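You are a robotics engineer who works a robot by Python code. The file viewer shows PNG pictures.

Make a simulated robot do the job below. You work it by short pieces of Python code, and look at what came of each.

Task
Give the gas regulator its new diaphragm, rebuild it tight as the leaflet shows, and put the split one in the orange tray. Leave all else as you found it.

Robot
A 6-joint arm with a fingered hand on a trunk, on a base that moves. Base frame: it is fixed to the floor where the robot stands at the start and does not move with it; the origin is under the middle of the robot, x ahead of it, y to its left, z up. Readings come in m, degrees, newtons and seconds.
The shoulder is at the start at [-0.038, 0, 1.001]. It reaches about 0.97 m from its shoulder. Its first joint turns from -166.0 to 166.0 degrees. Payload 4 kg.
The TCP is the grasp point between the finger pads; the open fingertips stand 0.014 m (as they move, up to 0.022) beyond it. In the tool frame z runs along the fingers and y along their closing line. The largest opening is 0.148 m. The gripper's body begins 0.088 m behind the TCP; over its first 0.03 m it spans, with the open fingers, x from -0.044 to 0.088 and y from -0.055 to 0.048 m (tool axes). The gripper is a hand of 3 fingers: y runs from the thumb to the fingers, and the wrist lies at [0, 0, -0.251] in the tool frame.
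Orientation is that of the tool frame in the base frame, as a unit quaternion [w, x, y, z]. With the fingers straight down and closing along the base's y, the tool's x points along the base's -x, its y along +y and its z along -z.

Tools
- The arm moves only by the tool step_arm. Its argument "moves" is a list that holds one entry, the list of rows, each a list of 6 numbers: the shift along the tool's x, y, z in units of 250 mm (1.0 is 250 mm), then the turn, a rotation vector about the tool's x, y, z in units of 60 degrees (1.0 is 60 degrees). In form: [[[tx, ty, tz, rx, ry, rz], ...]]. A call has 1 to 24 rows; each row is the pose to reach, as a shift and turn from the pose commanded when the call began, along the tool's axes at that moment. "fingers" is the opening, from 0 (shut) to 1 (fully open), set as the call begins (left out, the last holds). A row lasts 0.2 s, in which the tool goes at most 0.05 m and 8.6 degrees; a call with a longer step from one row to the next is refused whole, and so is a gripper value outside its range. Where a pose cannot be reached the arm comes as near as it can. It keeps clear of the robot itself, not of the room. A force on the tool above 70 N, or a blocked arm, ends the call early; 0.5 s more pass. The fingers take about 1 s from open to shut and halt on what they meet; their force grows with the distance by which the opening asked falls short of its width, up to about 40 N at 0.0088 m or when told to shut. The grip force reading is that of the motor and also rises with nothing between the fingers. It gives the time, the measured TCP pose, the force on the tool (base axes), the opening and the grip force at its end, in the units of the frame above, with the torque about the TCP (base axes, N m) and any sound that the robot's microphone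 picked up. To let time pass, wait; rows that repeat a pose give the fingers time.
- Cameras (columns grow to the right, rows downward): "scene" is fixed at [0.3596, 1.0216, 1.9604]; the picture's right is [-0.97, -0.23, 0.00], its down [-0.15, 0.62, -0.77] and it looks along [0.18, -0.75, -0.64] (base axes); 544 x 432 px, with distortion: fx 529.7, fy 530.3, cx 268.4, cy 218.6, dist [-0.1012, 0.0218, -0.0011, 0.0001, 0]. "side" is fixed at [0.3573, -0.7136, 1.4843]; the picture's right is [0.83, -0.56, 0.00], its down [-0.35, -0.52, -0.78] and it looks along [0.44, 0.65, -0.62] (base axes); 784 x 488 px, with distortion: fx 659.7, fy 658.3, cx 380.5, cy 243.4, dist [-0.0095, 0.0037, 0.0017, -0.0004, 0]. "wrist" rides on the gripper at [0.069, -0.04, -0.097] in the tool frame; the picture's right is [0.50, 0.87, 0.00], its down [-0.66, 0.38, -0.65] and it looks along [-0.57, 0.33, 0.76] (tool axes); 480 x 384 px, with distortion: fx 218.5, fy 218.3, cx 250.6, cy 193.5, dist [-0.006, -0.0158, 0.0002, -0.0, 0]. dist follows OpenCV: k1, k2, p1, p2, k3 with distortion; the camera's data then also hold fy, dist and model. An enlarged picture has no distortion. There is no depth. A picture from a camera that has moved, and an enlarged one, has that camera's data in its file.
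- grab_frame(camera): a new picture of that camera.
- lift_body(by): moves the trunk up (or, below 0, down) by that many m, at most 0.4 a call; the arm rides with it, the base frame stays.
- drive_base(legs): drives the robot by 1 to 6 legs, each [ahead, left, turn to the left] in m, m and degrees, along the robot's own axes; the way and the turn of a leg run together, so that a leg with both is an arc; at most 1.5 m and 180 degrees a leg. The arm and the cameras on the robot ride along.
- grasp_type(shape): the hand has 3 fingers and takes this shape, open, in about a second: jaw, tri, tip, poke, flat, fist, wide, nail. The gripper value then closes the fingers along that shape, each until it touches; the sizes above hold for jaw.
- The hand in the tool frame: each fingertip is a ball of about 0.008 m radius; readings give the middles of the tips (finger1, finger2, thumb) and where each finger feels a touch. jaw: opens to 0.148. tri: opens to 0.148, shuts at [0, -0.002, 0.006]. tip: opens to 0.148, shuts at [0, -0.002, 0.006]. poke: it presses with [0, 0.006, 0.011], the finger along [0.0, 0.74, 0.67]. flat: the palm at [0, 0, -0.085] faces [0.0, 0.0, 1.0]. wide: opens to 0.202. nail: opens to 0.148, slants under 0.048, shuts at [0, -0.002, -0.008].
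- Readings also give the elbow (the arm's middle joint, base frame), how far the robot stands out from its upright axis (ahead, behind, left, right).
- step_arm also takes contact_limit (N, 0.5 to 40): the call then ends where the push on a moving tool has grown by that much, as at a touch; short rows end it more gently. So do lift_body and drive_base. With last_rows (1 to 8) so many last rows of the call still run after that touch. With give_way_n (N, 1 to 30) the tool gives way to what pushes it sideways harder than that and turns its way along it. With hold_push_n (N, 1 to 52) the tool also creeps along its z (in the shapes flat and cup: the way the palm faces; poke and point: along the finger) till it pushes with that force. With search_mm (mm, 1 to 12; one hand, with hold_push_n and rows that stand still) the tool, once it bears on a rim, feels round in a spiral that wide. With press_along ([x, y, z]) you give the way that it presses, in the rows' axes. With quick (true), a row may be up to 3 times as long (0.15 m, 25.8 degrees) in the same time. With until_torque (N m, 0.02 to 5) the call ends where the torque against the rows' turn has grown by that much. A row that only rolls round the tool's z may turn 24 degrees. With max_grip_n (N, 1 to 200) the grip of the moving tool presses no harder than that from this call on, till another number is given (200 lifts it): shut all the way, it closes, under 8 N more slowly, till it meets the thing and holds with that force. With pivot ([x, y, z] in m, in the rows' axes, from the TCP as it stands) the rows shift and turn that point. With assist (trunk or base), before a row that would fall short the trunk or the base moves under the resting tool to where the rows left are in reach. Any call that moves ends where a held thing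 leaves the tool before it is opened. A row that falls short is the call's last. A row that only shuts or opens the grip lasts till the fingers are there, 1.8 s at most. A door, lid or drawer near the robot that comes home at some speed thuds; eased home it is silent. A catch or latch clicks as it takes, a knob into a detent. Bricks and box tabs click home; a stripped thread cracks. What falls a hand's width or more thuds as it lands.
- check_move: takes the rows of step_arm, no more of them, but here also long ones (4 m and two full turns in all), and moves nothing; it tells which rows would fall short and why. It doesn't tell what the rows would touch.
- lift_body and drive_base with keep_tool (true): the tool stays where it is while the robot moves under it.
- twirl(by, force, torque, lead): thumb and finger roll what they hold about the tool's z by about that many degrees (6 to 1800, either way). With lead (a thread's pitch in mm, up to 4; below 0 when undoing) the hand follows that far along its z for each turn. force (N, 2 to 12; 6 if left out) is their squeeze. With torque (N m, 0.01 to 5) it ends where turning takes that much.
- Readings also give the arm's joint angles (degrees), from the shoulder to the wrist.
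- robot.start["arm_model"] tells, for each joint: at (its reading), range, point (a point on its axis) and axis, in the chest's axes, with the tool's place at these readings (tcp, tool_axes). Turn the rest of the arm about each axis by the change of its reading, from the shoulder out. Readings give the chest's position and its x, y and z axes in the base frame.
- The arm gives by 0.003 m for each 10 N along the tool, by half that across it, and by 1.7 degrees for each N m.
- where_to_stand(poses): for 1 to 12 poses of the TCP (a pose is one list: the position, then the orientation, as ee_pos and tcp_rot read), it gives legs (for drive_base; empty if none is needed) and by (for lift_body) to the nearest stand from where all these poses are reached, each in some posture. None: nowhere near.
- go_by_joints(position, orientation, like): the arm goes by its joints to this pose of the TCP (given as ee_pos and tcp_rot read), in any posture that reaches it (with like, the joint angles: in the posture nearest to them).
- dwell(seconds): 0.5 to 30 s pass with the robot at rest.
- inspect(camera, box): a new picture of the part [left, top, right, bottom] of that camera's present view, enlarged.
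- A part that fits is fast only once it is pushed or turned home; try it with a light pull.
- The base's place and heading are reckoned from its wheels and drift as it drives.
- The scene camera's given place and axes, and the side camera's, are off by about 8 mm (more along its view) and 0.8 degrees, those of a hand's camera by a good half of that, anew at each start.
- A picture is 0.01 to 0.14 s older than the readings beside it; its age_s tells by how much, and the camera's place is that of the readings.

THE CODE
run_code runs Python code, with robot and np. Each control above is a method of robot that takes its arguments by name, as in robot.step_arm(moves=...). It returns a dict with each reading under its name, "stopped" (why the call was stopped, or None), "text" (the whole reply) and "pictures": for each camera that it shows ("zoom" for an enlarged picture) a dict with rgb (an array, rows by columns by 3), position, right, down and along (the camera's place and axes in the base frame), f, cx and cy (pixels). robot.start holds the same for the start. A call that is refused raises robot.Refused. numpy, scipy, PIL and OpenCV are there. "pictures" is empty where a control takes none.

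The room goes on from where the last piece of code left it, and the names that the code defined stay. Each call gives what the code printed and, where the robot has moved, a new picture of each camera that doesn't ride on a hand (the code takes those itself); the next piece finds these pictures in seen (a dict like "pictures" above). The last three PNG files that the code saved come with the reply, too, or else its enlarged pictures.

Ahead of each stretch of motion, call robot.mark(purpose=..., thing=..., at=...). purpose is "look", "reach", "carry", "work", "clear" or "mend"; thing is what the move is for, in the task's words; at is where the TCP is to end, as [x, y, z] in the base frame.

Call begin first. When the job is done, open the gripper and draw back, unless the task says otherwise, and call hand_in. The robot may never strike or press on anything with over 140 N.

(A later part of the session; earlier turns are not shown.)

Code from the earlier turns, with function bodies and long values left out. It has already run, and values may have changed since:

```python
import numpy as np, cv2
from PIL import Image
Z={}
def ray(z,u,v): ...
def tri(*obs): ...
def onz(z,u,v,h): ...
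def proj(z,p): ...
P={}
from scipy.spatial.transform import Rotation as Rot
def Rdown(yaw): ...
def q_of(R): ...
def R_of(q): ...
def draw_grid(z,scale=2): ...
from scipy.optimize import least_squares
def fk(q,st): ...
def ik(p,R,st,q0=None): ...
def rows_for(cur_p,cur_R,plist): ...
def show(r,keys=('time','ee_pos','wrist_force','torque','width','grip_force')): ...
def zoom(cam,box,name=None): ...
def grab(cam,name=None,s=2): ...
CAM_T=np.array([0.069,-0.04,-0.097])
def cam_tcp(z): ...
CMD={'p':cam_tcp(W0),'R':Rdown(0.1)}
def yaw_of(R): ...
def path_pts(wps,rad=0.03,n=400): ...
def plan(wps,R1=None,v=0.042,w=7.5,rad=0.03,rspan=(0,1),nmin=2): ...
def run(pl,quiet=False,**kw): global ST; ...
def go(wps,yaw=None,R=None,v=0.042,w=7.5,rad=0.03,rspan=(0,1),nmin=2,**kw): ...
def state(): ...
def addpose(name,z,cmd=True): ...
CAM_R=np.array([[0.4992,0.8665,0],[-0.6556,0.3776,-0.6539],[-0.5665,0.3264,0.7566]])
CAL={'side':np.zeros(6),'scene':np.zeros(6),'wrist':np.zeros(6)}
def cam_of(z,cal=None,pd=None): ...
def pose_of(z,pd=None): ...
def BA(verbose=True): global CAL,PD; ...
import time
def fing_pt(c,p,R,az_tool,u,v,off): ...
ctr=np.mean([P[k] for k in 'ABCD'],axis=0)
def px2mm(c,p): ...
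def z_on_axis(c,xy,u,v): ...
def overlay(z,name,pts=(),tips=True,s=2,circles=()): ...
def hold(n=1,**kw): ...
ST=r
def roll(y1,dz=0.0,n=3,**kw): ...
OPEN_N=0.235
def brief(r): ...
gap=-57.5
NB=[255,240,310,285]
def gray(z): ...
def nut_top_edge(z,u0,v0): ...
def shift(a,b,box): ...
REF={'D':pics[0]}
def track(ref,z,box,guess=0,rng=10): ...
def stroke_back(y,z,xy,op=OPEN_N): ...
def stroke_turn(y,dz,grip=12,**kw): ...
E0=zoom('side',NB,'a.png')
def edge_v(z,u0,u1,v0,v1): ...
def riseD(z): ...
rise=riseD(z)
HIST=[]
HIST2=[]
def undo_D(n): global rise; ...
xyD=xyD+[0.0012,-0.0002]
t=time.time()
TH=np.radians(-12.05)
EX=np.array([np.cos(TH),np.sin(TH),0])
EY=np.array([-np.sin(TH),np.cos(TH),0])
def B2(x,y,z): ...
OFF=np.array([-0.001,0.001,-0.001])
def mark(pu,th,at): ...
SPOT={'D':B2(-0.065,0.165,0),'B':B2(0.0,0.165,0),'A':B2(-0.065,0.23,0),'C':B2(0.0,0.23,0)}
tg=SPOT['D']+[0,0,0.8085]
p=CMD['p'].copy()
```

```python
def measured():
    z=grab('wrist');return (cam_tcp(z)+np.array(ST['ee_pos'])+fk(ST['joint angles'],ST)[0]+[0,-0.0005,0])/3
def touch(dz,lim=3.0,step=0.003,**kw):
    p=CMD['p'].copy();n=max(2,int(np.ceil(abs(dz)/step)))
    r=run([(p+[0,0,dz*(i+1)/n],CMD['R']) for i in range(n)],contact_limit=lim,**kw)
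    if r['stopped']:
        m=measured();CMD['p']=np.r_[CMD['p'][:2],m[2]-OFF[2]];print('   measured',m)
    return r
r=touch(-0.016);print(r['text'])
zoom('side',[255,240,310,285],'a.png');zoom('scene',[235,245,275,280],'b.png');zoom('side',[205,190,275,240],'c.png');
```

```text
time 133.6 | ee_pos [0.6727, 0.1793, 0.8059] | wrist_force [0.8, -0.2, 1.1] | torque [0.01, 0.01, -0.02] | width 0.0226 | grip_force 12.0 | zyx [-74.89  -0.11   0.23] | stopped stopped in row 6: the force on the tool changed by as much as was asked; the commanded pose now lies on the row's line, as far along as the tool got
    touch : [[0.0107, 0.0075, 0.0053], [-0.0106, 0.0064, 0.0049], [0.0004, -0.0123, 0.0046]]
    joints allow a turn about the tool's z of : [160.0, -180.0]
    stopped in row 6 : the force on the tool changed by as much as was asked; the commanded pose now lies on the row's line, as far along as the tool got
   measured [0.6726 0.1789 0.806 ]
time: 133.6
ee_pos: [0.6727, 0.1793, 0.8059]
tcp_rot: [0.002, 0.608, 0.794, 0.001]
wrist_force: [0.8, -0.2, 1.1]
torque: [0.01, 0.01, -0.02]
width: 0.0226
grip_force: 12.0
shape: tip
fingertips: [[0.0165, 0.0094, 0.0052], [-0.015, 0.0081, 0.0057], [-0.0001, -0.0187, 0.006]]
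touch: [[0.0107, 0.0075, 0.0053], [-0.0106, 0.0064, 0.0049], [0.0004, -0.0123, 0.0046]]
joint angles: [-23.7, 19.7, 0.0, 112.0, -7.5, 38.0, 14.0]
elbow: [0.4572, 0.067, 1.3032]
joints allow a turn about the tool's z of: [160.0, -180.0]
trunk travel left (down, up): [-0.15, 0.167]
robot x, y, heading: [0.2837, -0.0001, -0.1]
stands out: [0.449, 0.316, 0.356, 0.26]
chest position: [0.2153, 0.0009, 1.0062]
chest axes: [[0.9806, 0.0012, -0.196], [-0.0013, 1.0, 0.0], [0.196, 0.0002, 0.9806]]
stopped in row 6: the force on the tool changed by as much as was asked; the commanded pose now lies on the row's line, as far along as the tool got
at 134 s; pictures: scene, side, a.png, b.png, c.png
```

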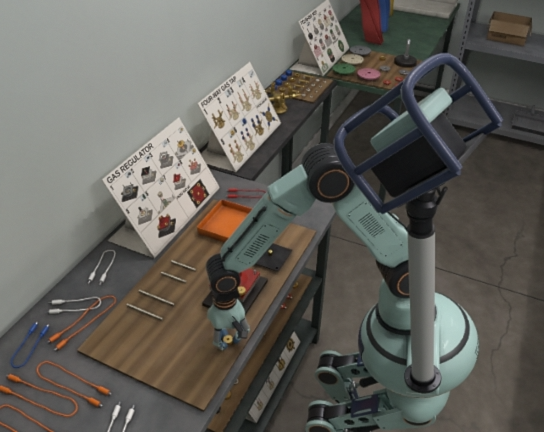

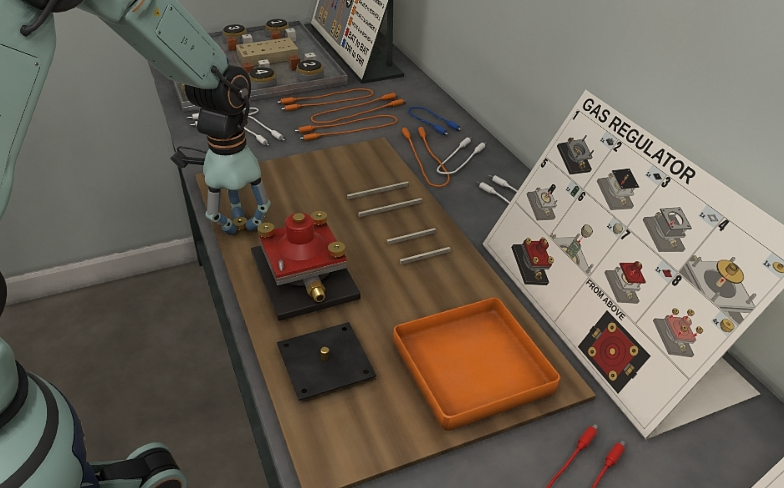

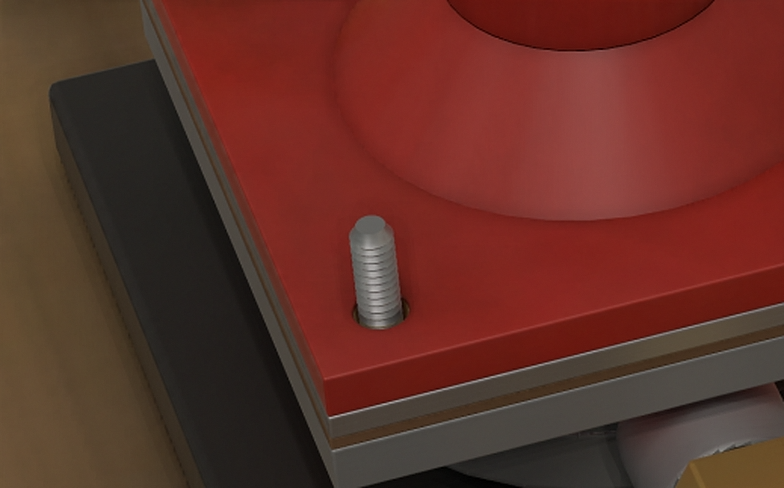

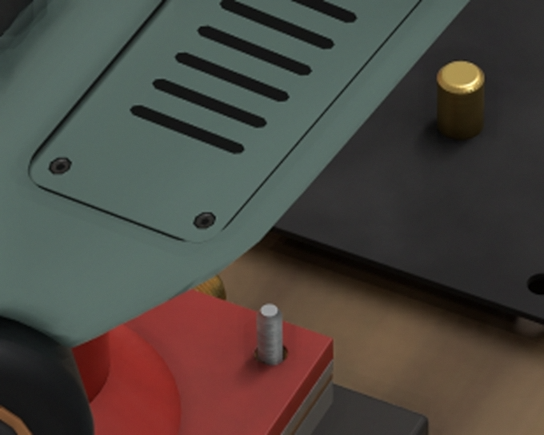

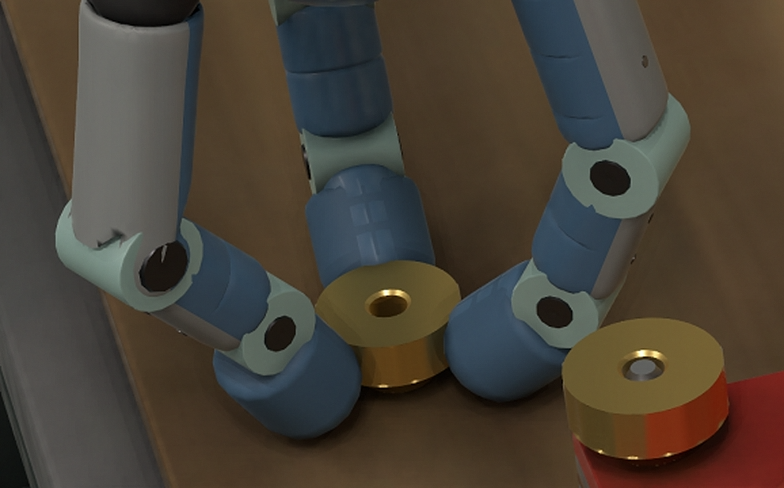

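```python
GAP={'D':-57.5,'B':-117.5,'A':-27.5,'C':-87.5}
def release_and(wps,yaw,op,th,pu_next,th_next,**kw):
    p=CMD['p'].copy();mark('clear',th,p+[0,0,0.03])
    r=run([(p+[0,0,0.0006],CMD['R']),(p+[0,0,0.0012],CMD['R']),(p+[0,0,0.003],CMD['R'])],fingers=op,quiet=True)
    mark(pu_next,th_next,wps[-1])
    return go(wps,yaw=yaw,**kw)
p=CMD['p'].copy();b=P['B']*[1,1,0]-OFF
OFF=np.array([-0.0005,0.0005,-0.001])
r=release_and([np.r_[p[:2],0.93],b+[0,0,0.935],b+[0,0,0.8735]],GAP['B']-27.5,OPEN_N+0.02,'near right nut','reach','far left nut of the gas regulator',rad=0.035,v=0.035,rspan=(0.1,0.75))
state()
zoom('wrist',[175,105,325,245],'a.png');zoom('side',[290,195,345,240],'b.png');zoom('side',[205,190,275,240],'c.png');
```

```text
time 139.0 | ee_pos [0.7529, 0.0375, 0.873] | wrist_force [-0.4, 0.7, 0.3] | torque [-0.04, 0.01, -0.01] | width 0.0403 | grip_force 0.0 | zyx [-145.2     0.03   -0.11] | stopped None
    joints allow a turn about the tool's z of : [110.0, -230.0]
cmd [0.7529 0.0367 0.8745] cam [0.7537 0.0356 0.8739] ee [0.7529 0.0375 0.873 ] fk [0.7529 0.0385 0.8727] yaw cmd -145.00
at 139 s; pictures: scene, side, a.png, b.png, c.png
```

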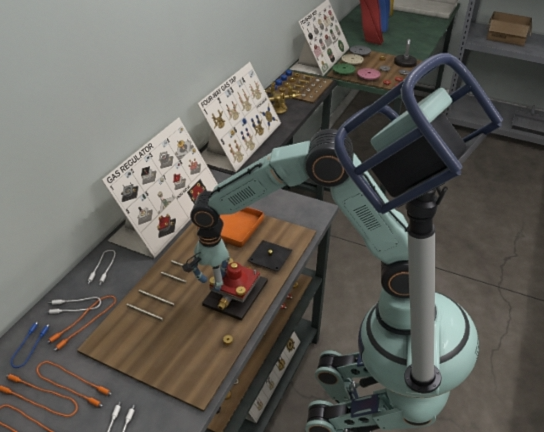

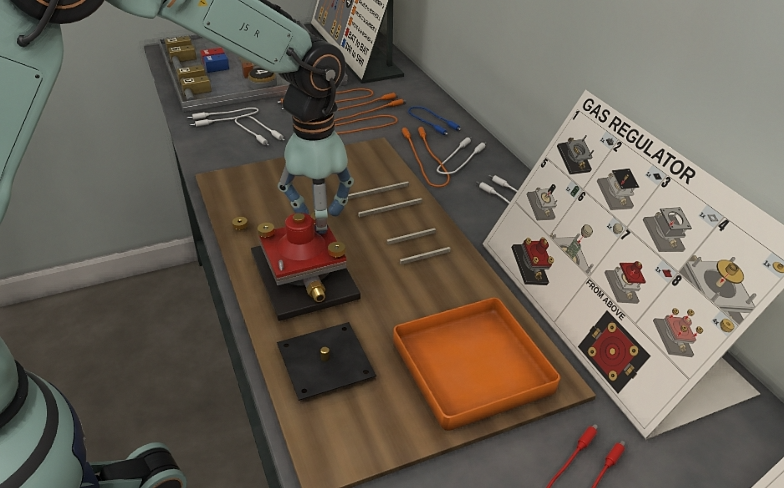

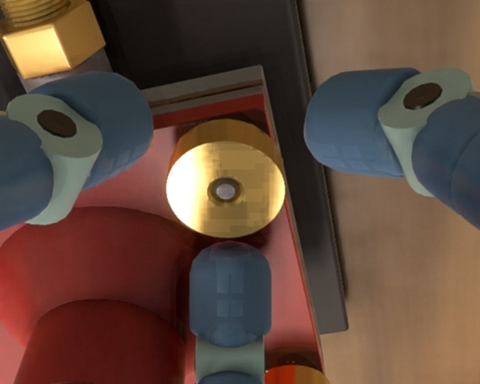

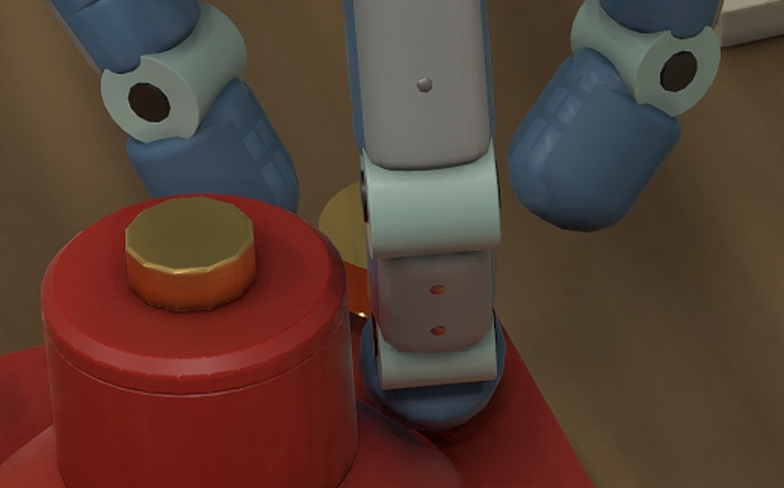

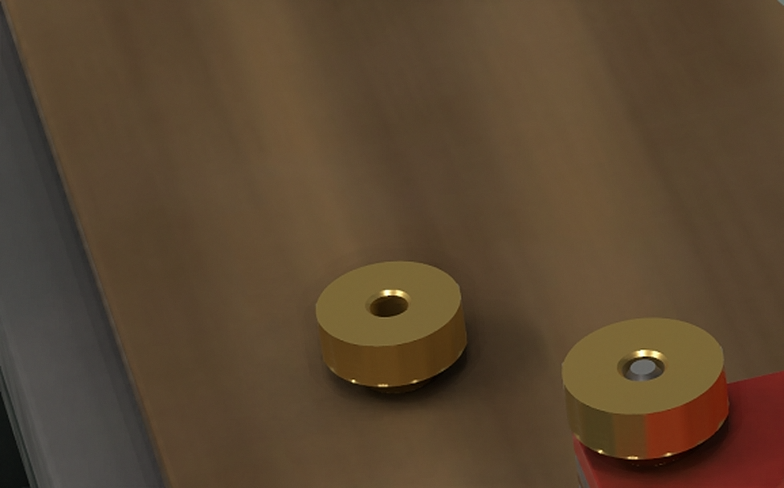

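```python
XY={k:P[k][:2]-[0,0.0006] for k in 'ABCD'}
mark('work','far left nut of the gas regulator',np.r_[XY['B'],0.874])
r=run([(np.r_[XY['B'],0.874],CMD['R'])],fingers=0.0,max_grip_n=200,quiet=True);print(brief(r))
y=yaw_of(CMD['R']);pk=0
for a in (2.5,5,7.5,10,13,16,20):
    r=run([(CMD['p'].copy(),Rdown(y+a))],quiet=True);print(a,'%.2f'%(yaw_of(R_of(r['tcp_rot']))-y),brief(r))
    T=-r['torque'][2];pk=max(pk,T)
    if (pk>0.1 and T<0.6*pk) or (a>=7.5 and pk<0.1): break
```

```text
t 139.7 z 0.8743 F [-0.4, 0.0, -0.5] Tz 0.00 w 0.0292 g 0.0  
2.5 2.56 t 141.0 z 0.8720 F [0.9, 0.3, -1.7] Tz 0.05 w 0.0253 g 39.8  
5 4.73 t 142.1 z 0.8722 F [-0.5, -0.3, -2.1] Tz -0.01 w 0.0253 g 40.0  
7.5 7.20 t 142.6 z 0.8721 F [0.5, 0.8, -0.7] Tz -0.07 w 0.0248 g 40.0
at 143 s; pictures: scene, side
```

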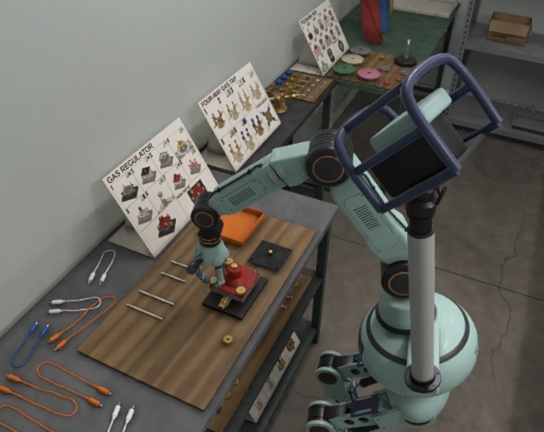

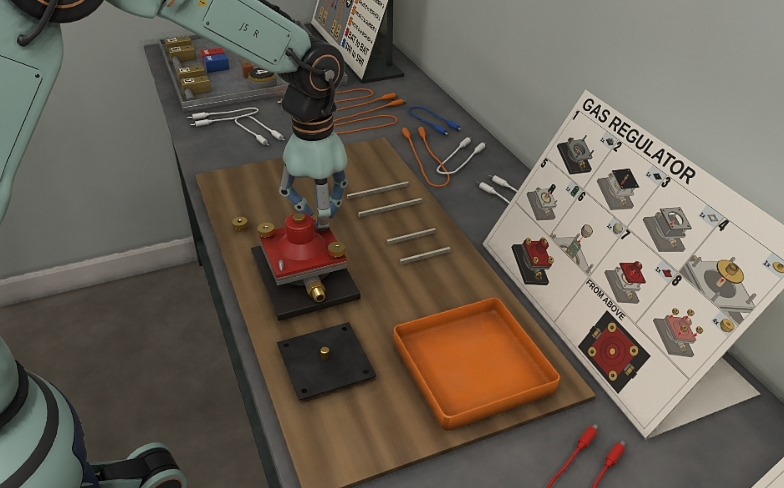

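```python
for a in ((11,15),(20,25),(35,48,55)):
    r=run([(CMD['p'].copy(),Rdown(y+b)) for b in a],quiet=True);print(a,'%.2f'%(yaw_of(R_of(r['tcp_rot']))-y),brief(r),r['fingertips'])
NBX={'D':[255,240,310,285],'B':[290,195,345,240],'A':[238,207,293,252],'C':[310,226,365,271]}
def nut_h(z,xy,h0,lo=-0.002,hi=0.004,dbg=None):
    c=cam_of(z);im=cv2.GaussianBlur(z['rgb'].astype(np.float32),(0,0),0.8);s=np.clip(im[...,1]-im[...,2],0,45)
    from scipy.ndimage import map_coordinates as mc
    az=np.arctan2(*(np.array(xy[:2])-c['position'][:2])[::-1]);an=az+np.radians(np.linspace(-55,55,45));best=[]
    hs=np.arange(h0+lo,h0+hi,0.00003)
    u0=np.array([proj(c,[xy[0]+0.013*np.cos(a),xy[1]+0.013*np.sin(a),h0]) for a in an]);du=(proj(c,[*xy[:2],h0+0.001])-proj(c,[*xy[:2],h0]))
    for h in hs:
        u=u0+du*(h-h0)*1000
        best.append(np.clip(mc(s,[u[:,1]+1.5,u[:,0]],order=1)-mc(s,[u[:,1]-1.5,u[:,0]],order=1),0,None).mean())
    i=int(np.argmax(best));return hs[i],round(float(best[i]),1)
print('D0',nut_h(REF['D'],P['D'],0.872),nut_h(E0,P['D'],0.873))
for k in 'ABC': print(k,'start',nut_h(Z['s1'],P[k],0.872))
z=zoom('side',NBX['B'],'a.png');print(nut_h(z,P['B'],0.872))
```

```text
(11, 15) 14.80 t 143.3 z 0.8722 F [-0.6, -2.2, -0.9] Tz -0.07 w 0.0248 g 40.6   [[0.0153, 0.0089, 0.0031], [-0.0149, 0.0093, 0.0041], [-0.0005, -0.0177, 0.0035]]
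(20, 25) 25.00 t 144.2 z 0.8722 F [-0.7, -0.4, -0.9] Tz -0.02 w 0.0248 g 40.0   [[0.0153, 0.0089, 0.0031], [-0.014, 0.0088, 0.0041], [-0.0005, -0.0177, 0.0035]]
(35, 48, 55) 55.16 t 145.2 z 0.8725 F [2.4, 1.5, -2.8] Tz -0.05 w 0.0248 g 39.7   [[0.0154, 0.0098, 0.0041], [-0.0145, 0.0085, 0.0035], [-0.0005, -0.0177, 0.0035]]
D0 (np.float64(0.8715299999999987), 22.3) (np.float64(0.8730399999999983), 9.2)
A start (np.float64(0.8715599999999987), 14.5)
B start (np.float64(0.8716199999999986), 13.3)
C start (np.float64(0.8714699999999987), 21.6)
(np.float64(0.8714399999999988), 10.4)
at 145 s; pictures: scene, side, a.png
```

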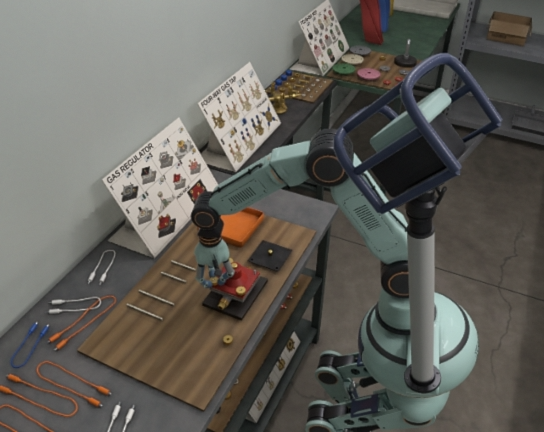

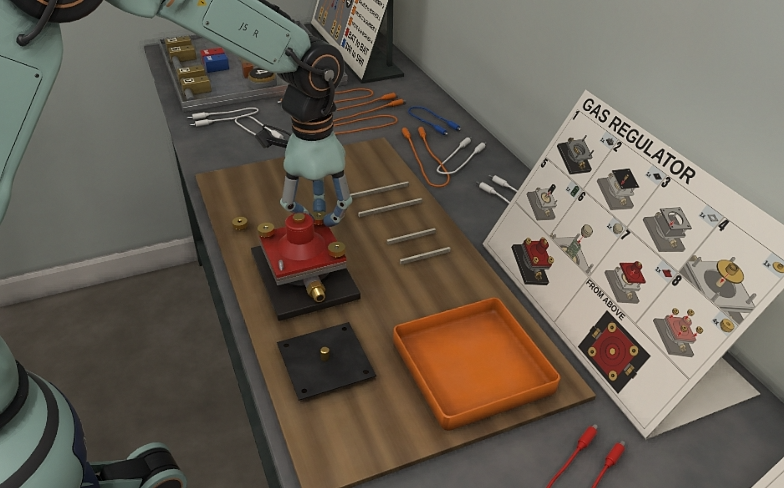

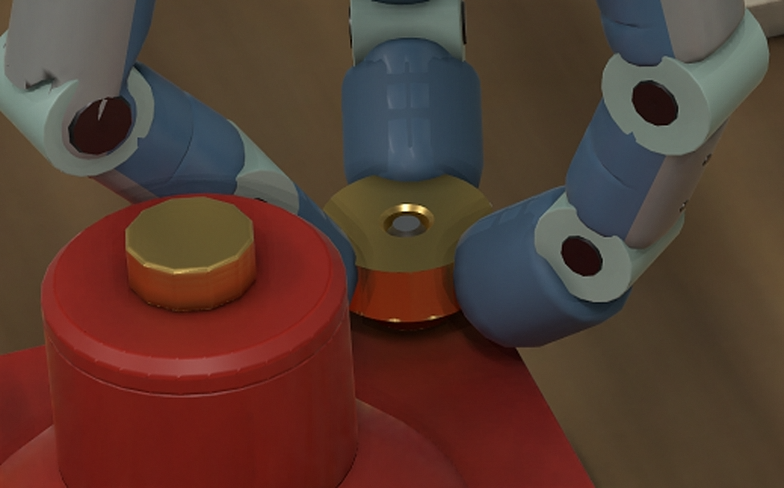

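```python
REF['B']=z;TB={'B':(378,200,438,222)}
RISE={'B':0.00015};GS={'B':0.0}
def undo(k,n,grip=20,lift=0.0002,every=1,base=0.00015,stop=True):
    for i in range(n):
        r=stroke_back(GAP[k]-27.5,0.8742+RISE[k],XY[k])
        r2=stroke_turn(GAP[k]+27.5,lift,grip=grip)
        old=RISE[k];RISE[k]+=0.00013;GS[k]-=0.75;m=None
        if r['stopped'] or r2['stopped']: print('STOPPED',r['stopped'],r2['stopped']);break
        if (i+1)%every==0 or i==n-1:
            z=zoom('side',NBX[k],'a.png');c=cam_of(z);sc=(proj(c,P[k]+[0,0,0.001])-proj(c,P[k]))[1]
            pred=RISE[k];GS[k],dx,m=track(REF[k],z,TB[k],GS[k]-4,rng=18);RISE[k]=base+GS[k]/sc/1000
            print('rise %.2f'%(RISE[k]*1000),dx,m,r['ee_pos'],'|',brief(r2))
            if stop and (RISE[k]-pred>0.0004+0.00004*every or m<0.6): print('JUMP');return True
undo('B',8,grip=22,every=2)
```

```text
rise 0.39 0.0 0.97 [0.7499, 0.0382, 0.8733] | t 152.3 z 0.8732 F [-1.8, 1.7, 0.5] Tz -0.05 w 0.0229 g 15.6  
rise 0.66 0.0 0.97 [0.7513, 0.0391, 0.874] | t 157.8 z 0.8722 F [-2.4, -2.5, 0.0] Tz -0.04 w 0.0222 g 21.5  
rise 0.93 0.0 0.95 [0.7509, 0.0374, 0.8734] | t 163.3 z 0.8728 F [-1.2, -0.1, -0.6] Tz -0.06 w 0.0220 g 22.5  
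rise 1.23 0.0 0.96 [0.7512, 0.0384, 0.8745] | t 168.9 z 0.8739 F [1.0, 0.0, 0.1] Tz -0.03 w 0.0221 g 15.6
at 169 s; pictures: scene, side, a.png
```

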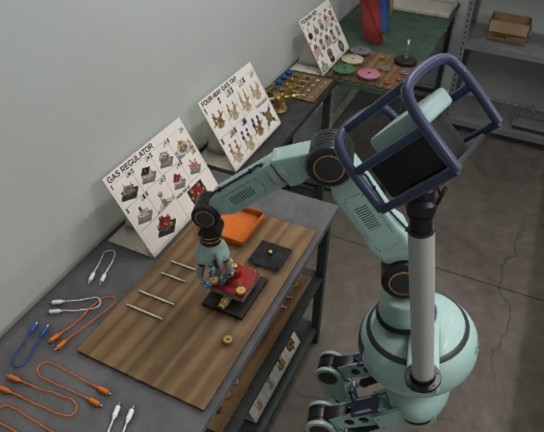

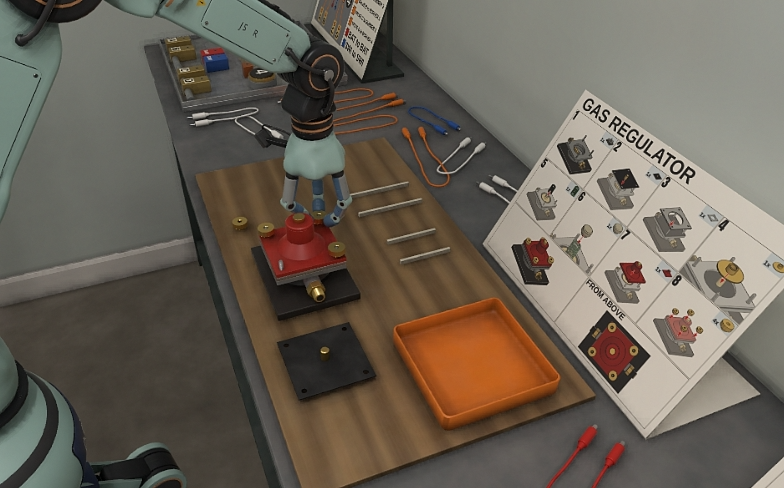

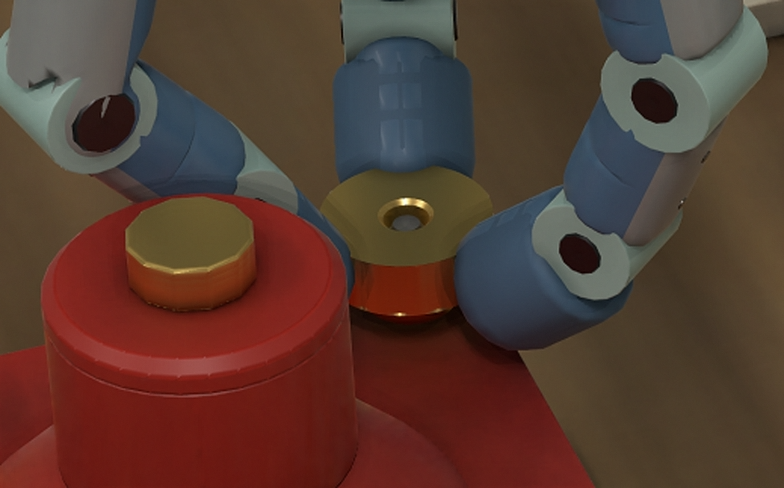

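```python
XY['B']=XY['B']+[0.0008,-0.0004]
j=undo('B',25,grip=20,every=5)
if not j: j=undo('B',8,grip=14,lift=0.0015,every=1)
print(j)
```

```text
rise 1.90 -1.0 0.94 [0.7516, 0.0384, 0.8755] | t 183.8 z 0.8753 F [0.3, 0.9, -0.2] Tz -0.01 w 0.0232 g 20.3  
rise 2.57 -1.0 0.94 [0.7546, 0.0378, 0.8749] | t 198.9 z 0.8753 F [0.3, -3.0, 0.4] Tz -0.02 w 0.0232 g 19.6  
rise 3.34 -2.0 0.92 [0.7511, 0.0375, 0.8755] | t 214.6 z 0.8756 F [0.0, -1.1, 0.1] Tz -0.06 w 0.0202 g 19.8  
rise 3.92 -2.0 0.94 [0.7529, 0.0369, 0.8754] | t 229.4 z 0.8756 F [-2.9, -1.0, 0.7] Tz -0.01 w 0.0204 g 18.1  
rise 4.54 -2.0 0.95 [0.7514, 0.0384, 0.8757] | t 245.5 z 0.8758 F [0.5, -1.4, -0.4] Tz -0.03 w 0.0233 g 13.9  
rise 4.74 -2.0 0.94 [0.7521, 0.0378, 0.8771] | t 248.3 z 0.8772 F [0.4, -0.4, -1.3] Tz -0.03 w 0.0223 g 10.1  
rise 4.89 -2.0 0.94 [0.7525, 0.0375, 0.8769] | t 251.0 z 0.8767 F [0.3, -0.3, -2.6] Tz -0.04 w 0.0201 g 13.8  
rise 7.10 -4.0 0.93 [0.7515, 0.037, 0.8767] | t 253.8 z 0.8794 F [1.0, 1.5, -0.8] Tz -0.01 w 0.0230 g 9.7  
JUMP
True
at 254 s; pictures: scene, side, a.png
```

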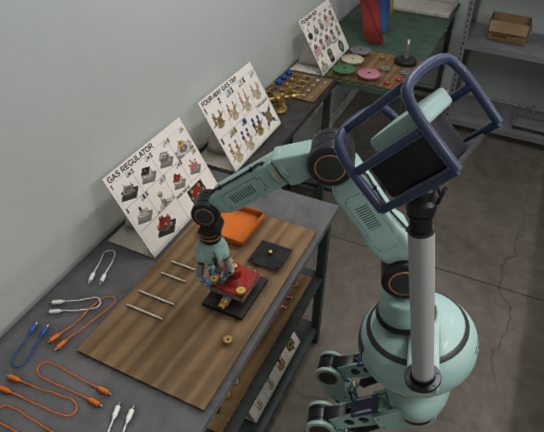

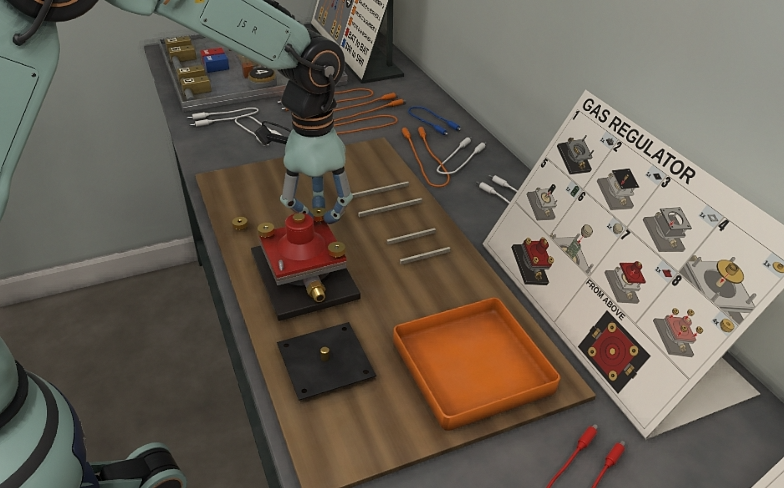

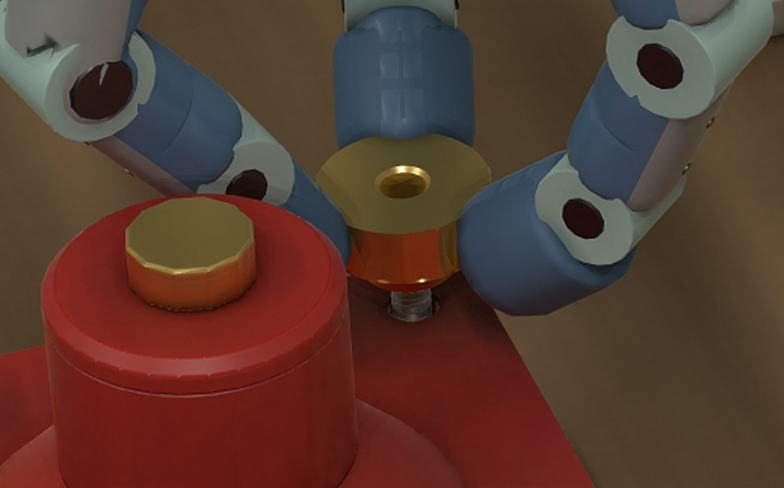

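```python
NAME={'D':'near right nut','B':'far left nut','A':'near left nut','C':'far right nut'}
def park_nut(k,yaw,via=None):
    tg=SPOT[k]+[0,0,0.806];mark('carry',NAME[k]+' of the gas regulator',tg);p=CMD['p'].copy()
    wps=[np.r_[p[:2],0.932]]+(via or [])+[SPOT[k]+[0,0,0.925]-OFF,SPOT[k]+[0,0,0.812]-OFF]
    r=go(wps,yaw=yaw,v=0.032,rad=0.03,rspan=(0.2,0.9))
    assert r['width']>0.015 and not r['stopped']
    return touch(-0.009,lim=2.5)
r=park_nut('B',-65)
zoom('side',[225,170,335,245],'a.png');
```

```text
time 256.5 | ee_pos [0.7338, 0.1666, 0.8111] | wrist_force [-1.1, 0.9, -1.1] | torque [-0.01, -0.05, -0.01] | width 0.0229 | grip_force 9.6 | zyx [-64.84   0.01  -0.41] | stopped None
    touch : [[0.012, 0.0057, 0.0062], [-0.0115, 0.0059, 0.0048], [-0.0004, -0.0134, 0.0046]]
    joints allow a turn about the tool's z of : [170.0, -170.0]
time 257.7 | ee_pos [0.7351, 0.1667, 0.807] | wrist_force [-0.4, -1.2, 1.1] | torque [0.01, -0.02, 0.03] | width 0.0229 | grip_force 10.9 | zyx [-64.84   0.07  -0.32] | stopped stopped in row 3: the force on the tool changed by as much as was asked; the commanded pose now lies on the row's line, as far along as the tool got
    touch : [[0.0113, 0.0057, 0.006], [-0.0108, 0.0058, 0.0037], [-0.0002, -0.0123, 0.005]]
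    joints allow a turn about the tool's z of : [170.0, -170.0]
    stopped in row 3 : the force on the tool changed by as much as was asked; the commanded pose now lies on the row's line, as far along as the tool got
   measured [0.7349 0.1662 0.8071]
at 258 s; pictures: scene, side, a.png
```

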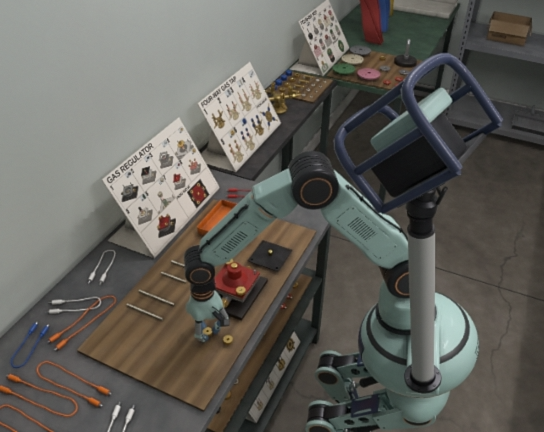

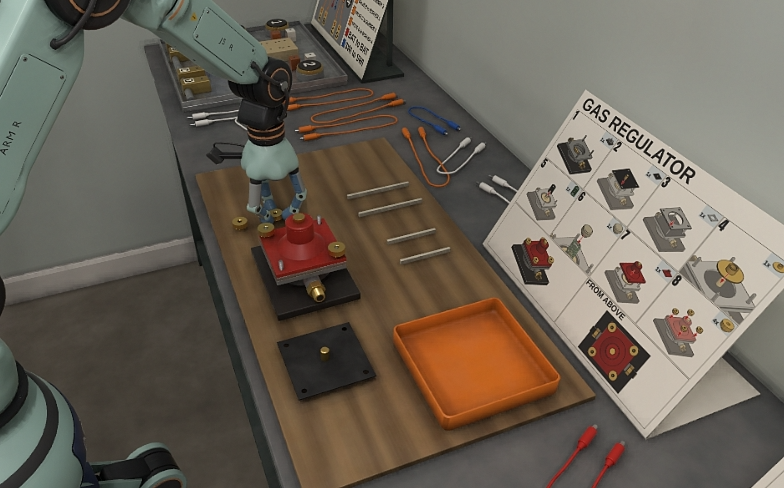

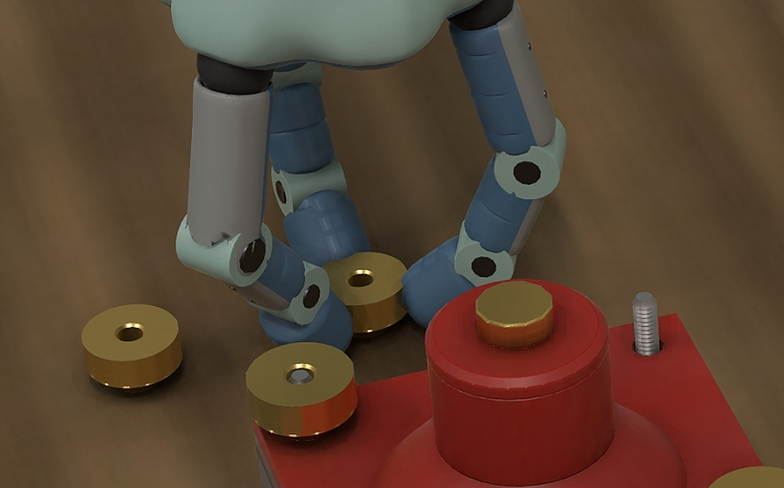

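```python
for k in 'AC':
    REF[k]=zoom('side',NBX[k]);u,v=proj(cam_of(REF[k]),P[k]+[0,0,0.0003]);u,v=int(round(u)),int(round(v));TB[k]=(u-30,v-24,u+30,v-2);RISE[k]=0.0;GS[k]=0.0;print(k,TB[k])
XY['A']=P['A'][:2]+[0.0003,-0.0008];XY['C']=P['C'][:2]+[0.0003,-0.0008]
p=CMD['p'].copy();k='A'
r=release_and([np.r_[p[:2],0.93],np.r_[XY[k],0.935],np.r_[XY[k],0.8742]],GAP[k]-27.5,OPEN_N+0.02,'far left nut','reach',NAME[k]+' of the gas regulator',rad=0.035,v=0.035,rspan=(0.1,0.75))
state();zoom('wrist',[175,105,325,245],'b.png');
```

```text
A (366, 198, 426, 220)
C (352, 201, 412, 223)
time 261.9 | ee_pos [0.6672, 0.0576, 0.8721] | wrist_force [-0.5, -0.2, 1.0] | torque [-0.02, 0.06, 0.02] | width 0.0395 | grip_force 0.0 | zyx [-55.18  -0.05   0.15] | stopped None
    joints allow a turn about the tool's z of : [190.0, -140.0]
cmd [0.6681 0.0551 0.8742] cam [0.6677 0.0586 0.8728] ee [0.6672 0.0576 0.8721] fk [0.6678 0.0586 0.8717] yaw cmd -55.00
at 262 s; pictures: scene, side, b.png
```

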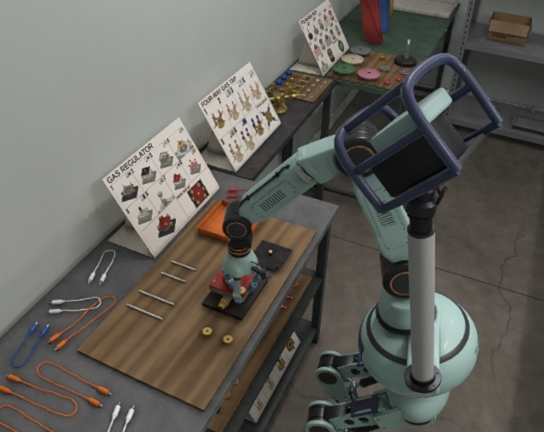

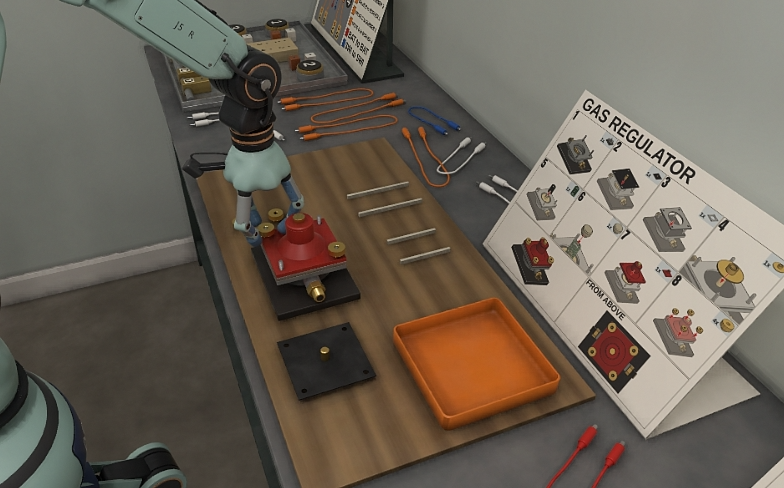

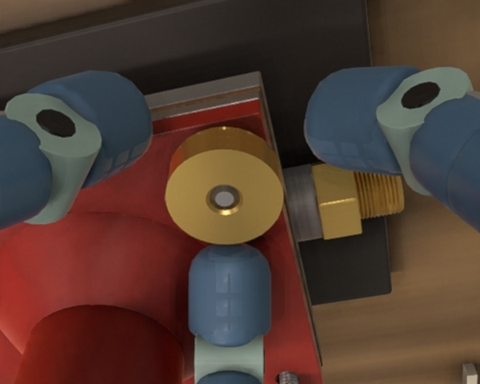

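```python
def wrist_cam(z,p,R):
    c=CAL['wrist'];o=dict(z);o['position']=p+R.apply(CAM_T+c[:3]);o['right'],o['down'],o['along']=R.apply(Rot.from_rotvec(c[3:]).apply(CAM_R));return o
def hand_from(z,obs,p0=None,sig=0.0005):
    p0=measured() if p0 is None else p0
    def f(d):
        c=wrist_cam(z,p0+d,CMD['R']);return np.r_[d/sig,np.concatenate([(proj(c,q)-uv)/1.0 for q,uv in obs])]
    s=least_squares(f,np.zeros(3),x_scale=0.001);return p0+s.x
zw=zoom('wrist',[175,105,325,245]);m=measured();h=hand_from(zw,[(P['A'],np.array([224.5,198.5]))],m);print(m,h)
OFF=h-CMD['p'];print(OFF)
ZN=0.8730
def undo(k,n,grip=20,lift=0.0002,every=1,base=0.0,stop=True,first=False):
    for i in range(n):
        if first and i==0:
            p0=CMD['p'].copy();p1=np.r_[P[k][:2],ZN]-OFF;y=GAP[k]-27.5
            r=r2=run([(p1,Rdown(y+a)) for a in (0.8,2,4,18,41,55)],fingers=0.0,max_grip_n=30,quiet=True)
        else:
            r=stroke_back(GAP[k]-27.5,ZN+RISE[k]-OFF[2],P[k][:2]-OFF[:2])
            ERR.append(np.array(r['ee_pos'])-CMD['p']);ERR.append(fk(r['joint angles'],r)[0]+[0,-0.0005,0.0003]-CMD['p'])
            r2=stroke_turn(GAP[k]+27.5,lift,grip=grip)
        old=RISE[k];RISE[k]+=0.000135;GS[k]-=0.77;m=None
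        if len(ERR)>=8:
            OFF[:]=0.5*OFF+0.5*np.mean(ERR,axis=0);ERR.clear()
        if r['stopped'] or r2['stopped']: print('STOPPED',r['stopped'],r2['stopped']);return True
        if (i+1)%every==0 or i==n-1:
            z=zoom('side',NBX[k],'a.png');c=cam_of(z);sc=(proj(c,P[k]+[0,0,0.001])-proj(c,P[k]))[1]
            pred=RISE[k];GS[k],dx,m=track(REF[k],z,TB[k],GS[k]-4,rng=18);RISE[k]=base+GS[k]/sc/1000
            print('rise %.2f'%(RISE[k]*1000),dx,m,(OFF*1000).round(1),'|',brief(r2))
            if m<0.6: RISE[k]=pred;GS[k]=pred*1000*sc;print('no match');return True
            if stop and (RISE[k]-pred>0.0004+0.00004*every): print('JUMP');return True
ERR=[]
mark('work',NAME['A']+' of the gas regulator',np.r_[P['A'][:2],ZN])
j=undo('A',6,every=3,first=True);print(j)
```

```text
[0.6676 0.0581 0.8722] [0.6672 0.0574 0.8722]
[-0.0009  0.0023 -0.002 ]
rise 0.36 -1.0 0.71 [-0.9  2.3 -2. ] | t 268.9 z 0.8723 F [3.5, -0.4, 0.0] Tz -0.04 w 0.0212 g 20.2  
rise 0.69 -1.0 0.69 [-0.5  2.  -1.8] | t 277.5 z 0.8733 F [3.4, 0.9, -0.4] Tz -0.02 w 0.0210 g 19.9  
None
at 277 s; pictures: scene, side, a.png
```

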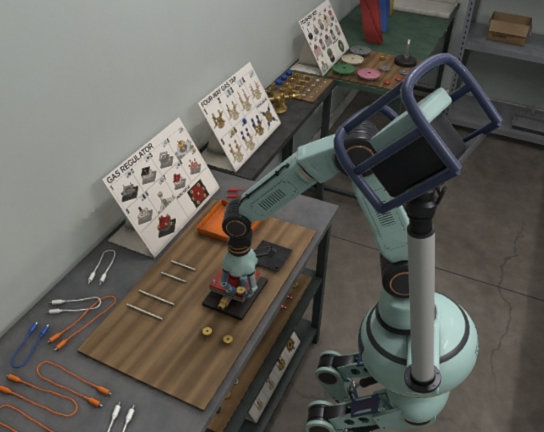

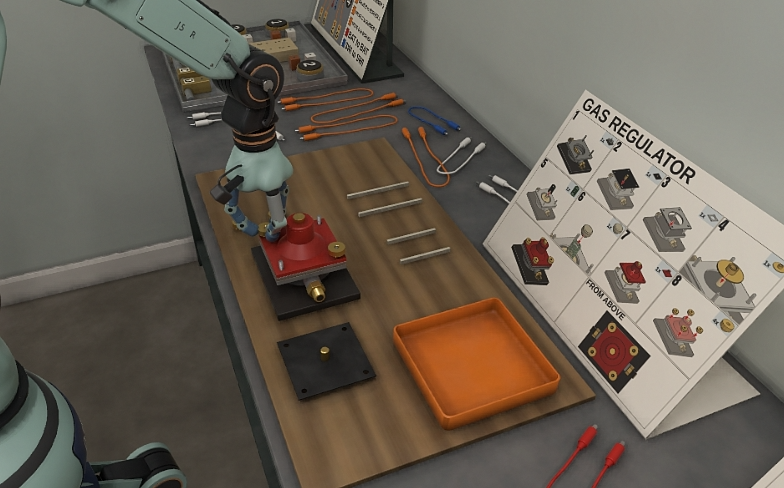

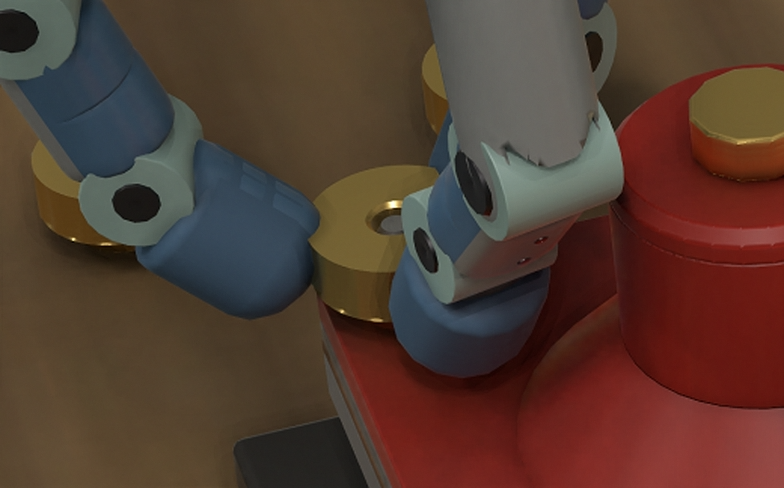

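```python
TB['A']=(360,196,398,220)
j=undo('A',29,grip=20,every=5)
if not j: j=undo('A',9,grip=14,lift=0.0015,every=1)
print(j)
```

```text
rise 1.32 -1.0 0.94 [-0.6  1.2 -1.6] | t 293.2 z 0.8743 F [3.8, -1.5, 0.1] Tz -0.05 w 0.0230 g 20.3  
rise 2.02 -2.0 0.94 [-0.4  1.4 -1.5] | t 310.3 z 0.8744 F [0.8, 0.1, -2.8] Tz -0.06 w 0.0226 g 19.7  
rise 2.69 -3.0 0.93 [-0.4  0.7 -0.9] | t 325.3 z 0.8759 F [0.0, 0.4, -0.3] Tz -0.05 w 0.0206 g 14.1  
rise 3.42 -4.0 0.93 [-0.4  0.7 -1. ] | t 339.2 z 0.8759 F [0.5, -0.4, 0.4] Tz -0.04 w 0.0212 g 14.3  
rise 4.15 -5.0 0.9 [-0.4  0.7 -1.1] | t 353.1 z 0.8763 F [0.0, -0.1, 0.2] Tz -0.01 w 0.0229 g 14.4  
rise 4.71 -5.0 0.93 [-0.5  0.8 -1.1] | t 364.2 z 0.8761 F [1.5, 1.3, 0.0] Tz -0.03 w 0.0232 g 20.1  
rise 4.87 -6.0 0.9 [-0.5  0.8 -1.1] | t 366.9 z 0.8790 F [1.5, -2.2, -4.7] Tz -0.06 w 0.0198 g 13.8  
rise 6.69 -7.0 0.96 [-0.5  0.8 -1.2] | t 370.5 z 0.8797 F [-0.4, -0.1, 0.5] Tz 0.01 w 0.0213 g 13.6  
JUMP
True
at 371 s; pictures: scene, side, a.png
```

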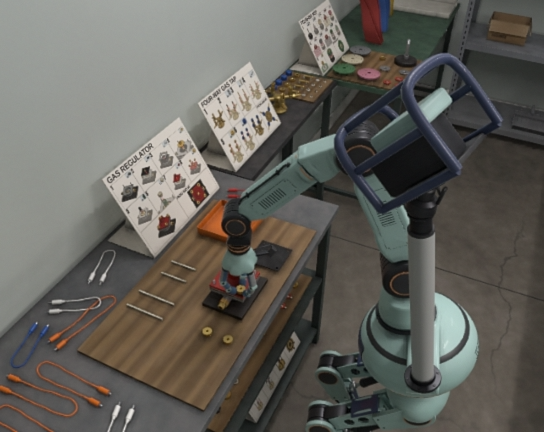

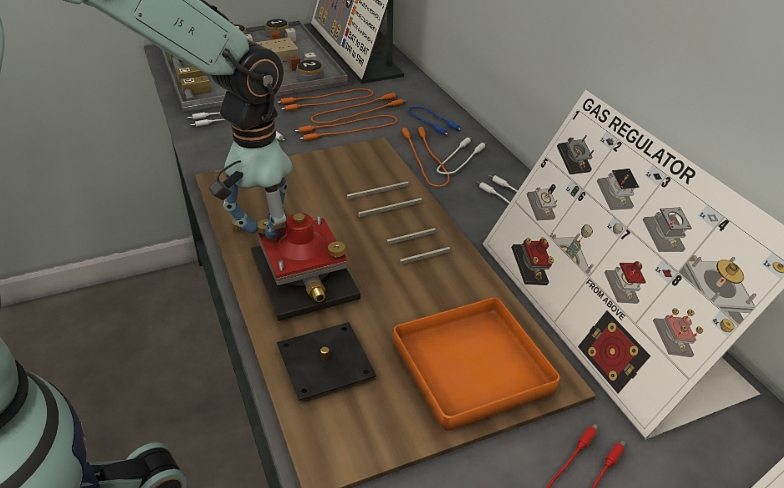

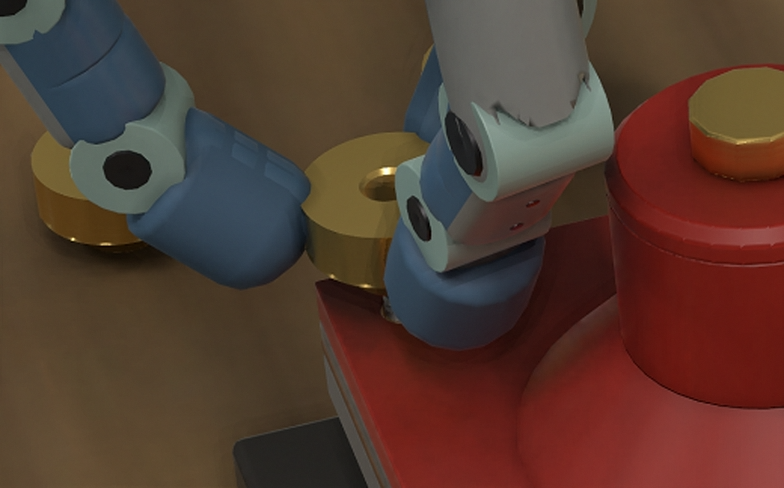

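```python
r=park_nut('A',0)
zoom('scene',[185,315,255,375],'a.png');
```

```text
time 373.5 | ee_pos [0.6837, 0.2438, 0.8118] | wrist_force [0.4, 0.5, -1.4] | torque [0.01, -0.03, 0.02] | width 0.021 | grip_force 13.9 | zyx [-0.23  0.23 -0.12] | stopped None
    touch : [[0.0121, 0.0074, 0.006], [-0.0107, 0.0073, 0.0052], [-0.0001, -0.0111, 0.0062]]
    joints allow a turn about the tool's z of : [220.0, -110.0]
time 374.8 | ee_pos [0.6841, 0.2438, 0.8075] | wrist_force [0.1, -0.4, 0.6] | torque [0.02, -0.01, -0.02] | width 0.0209 | grip_force 14.2 | zyx [-0.11  0.23 -0.11] | stopped stopped in row 3: the force on the tool changed by as much as was asked; the commanded pose now lies on the row's line, as far along as the tool got
    touch : [[0.0115, 0.0055, 0.0065], [-0.0118, 0.0065, 0.0052], [0.0005, -0.0123, 0.0062]]
    joints allow a turn about the tool's z of : [220.0, -110.0]
    stopped in row 3 : the force on the tool changed by as much as was asked; the commanded pose now lies on the row's line, as far along as the tool got
   measured [0.6845 0.2437 0.8068]
at 375 s; pictures: scene, side, a.png
```

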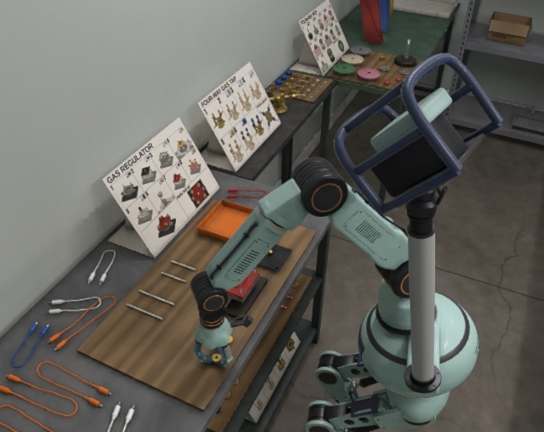

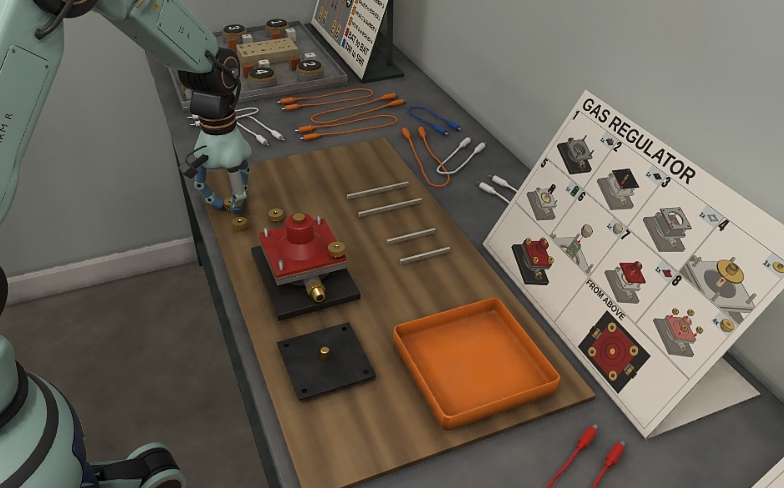

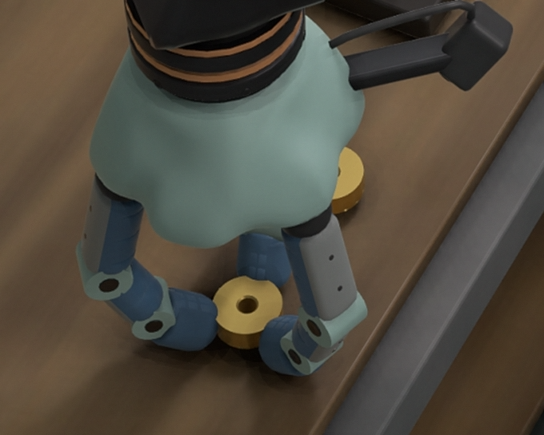

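```python
GAP['C']=32.5;k='C';p=CMD['p'].copy();c=P[k]*[1,1,0]-OFF
r=release_and([np.r_[p[:2],0.945],c+[0,0,0.95],c+[0,0,ZN+0.0005]],GAP[k]-27.5,OPEN_N+0.02,'near left nut','reach',NAME[k]+' of the gas regulator',rad=0.035,v=0.04,rspan=(0.1,0.75))
state();zw=zoom('wrist',[175,105,325,245],'b.png');print(proj(wrist_cam(zw,measured(),CMD['R']),P['C']))
```

```text
time 380.4 | ee_pos [0.7324, -0.0436, 0.8723] | wrist_force [0.6, -0.6, 0.2] | torque [0.02, 0.04, 0.01] | width 0.0369 | grip_force 0.0 | zyx [4.93 0.   0.  ] | stopped None
    touch : [[0.0261, 0.0198, 0.0109], None, None]
    joints allow a turn about the tool's z of : [270.0, -70.0]
cmd [ 0.7346 -0.0468  0.8747] cam [ 0.7321 -0.045   0.8717] ee [ 0.7324 -0.0436  0.8723] fk [ 0.732  -0.0439  0.8719] yaw cmd 5.00
[217.6865 197.3309]
at 380 s; pictures: scene, side, b.png
```

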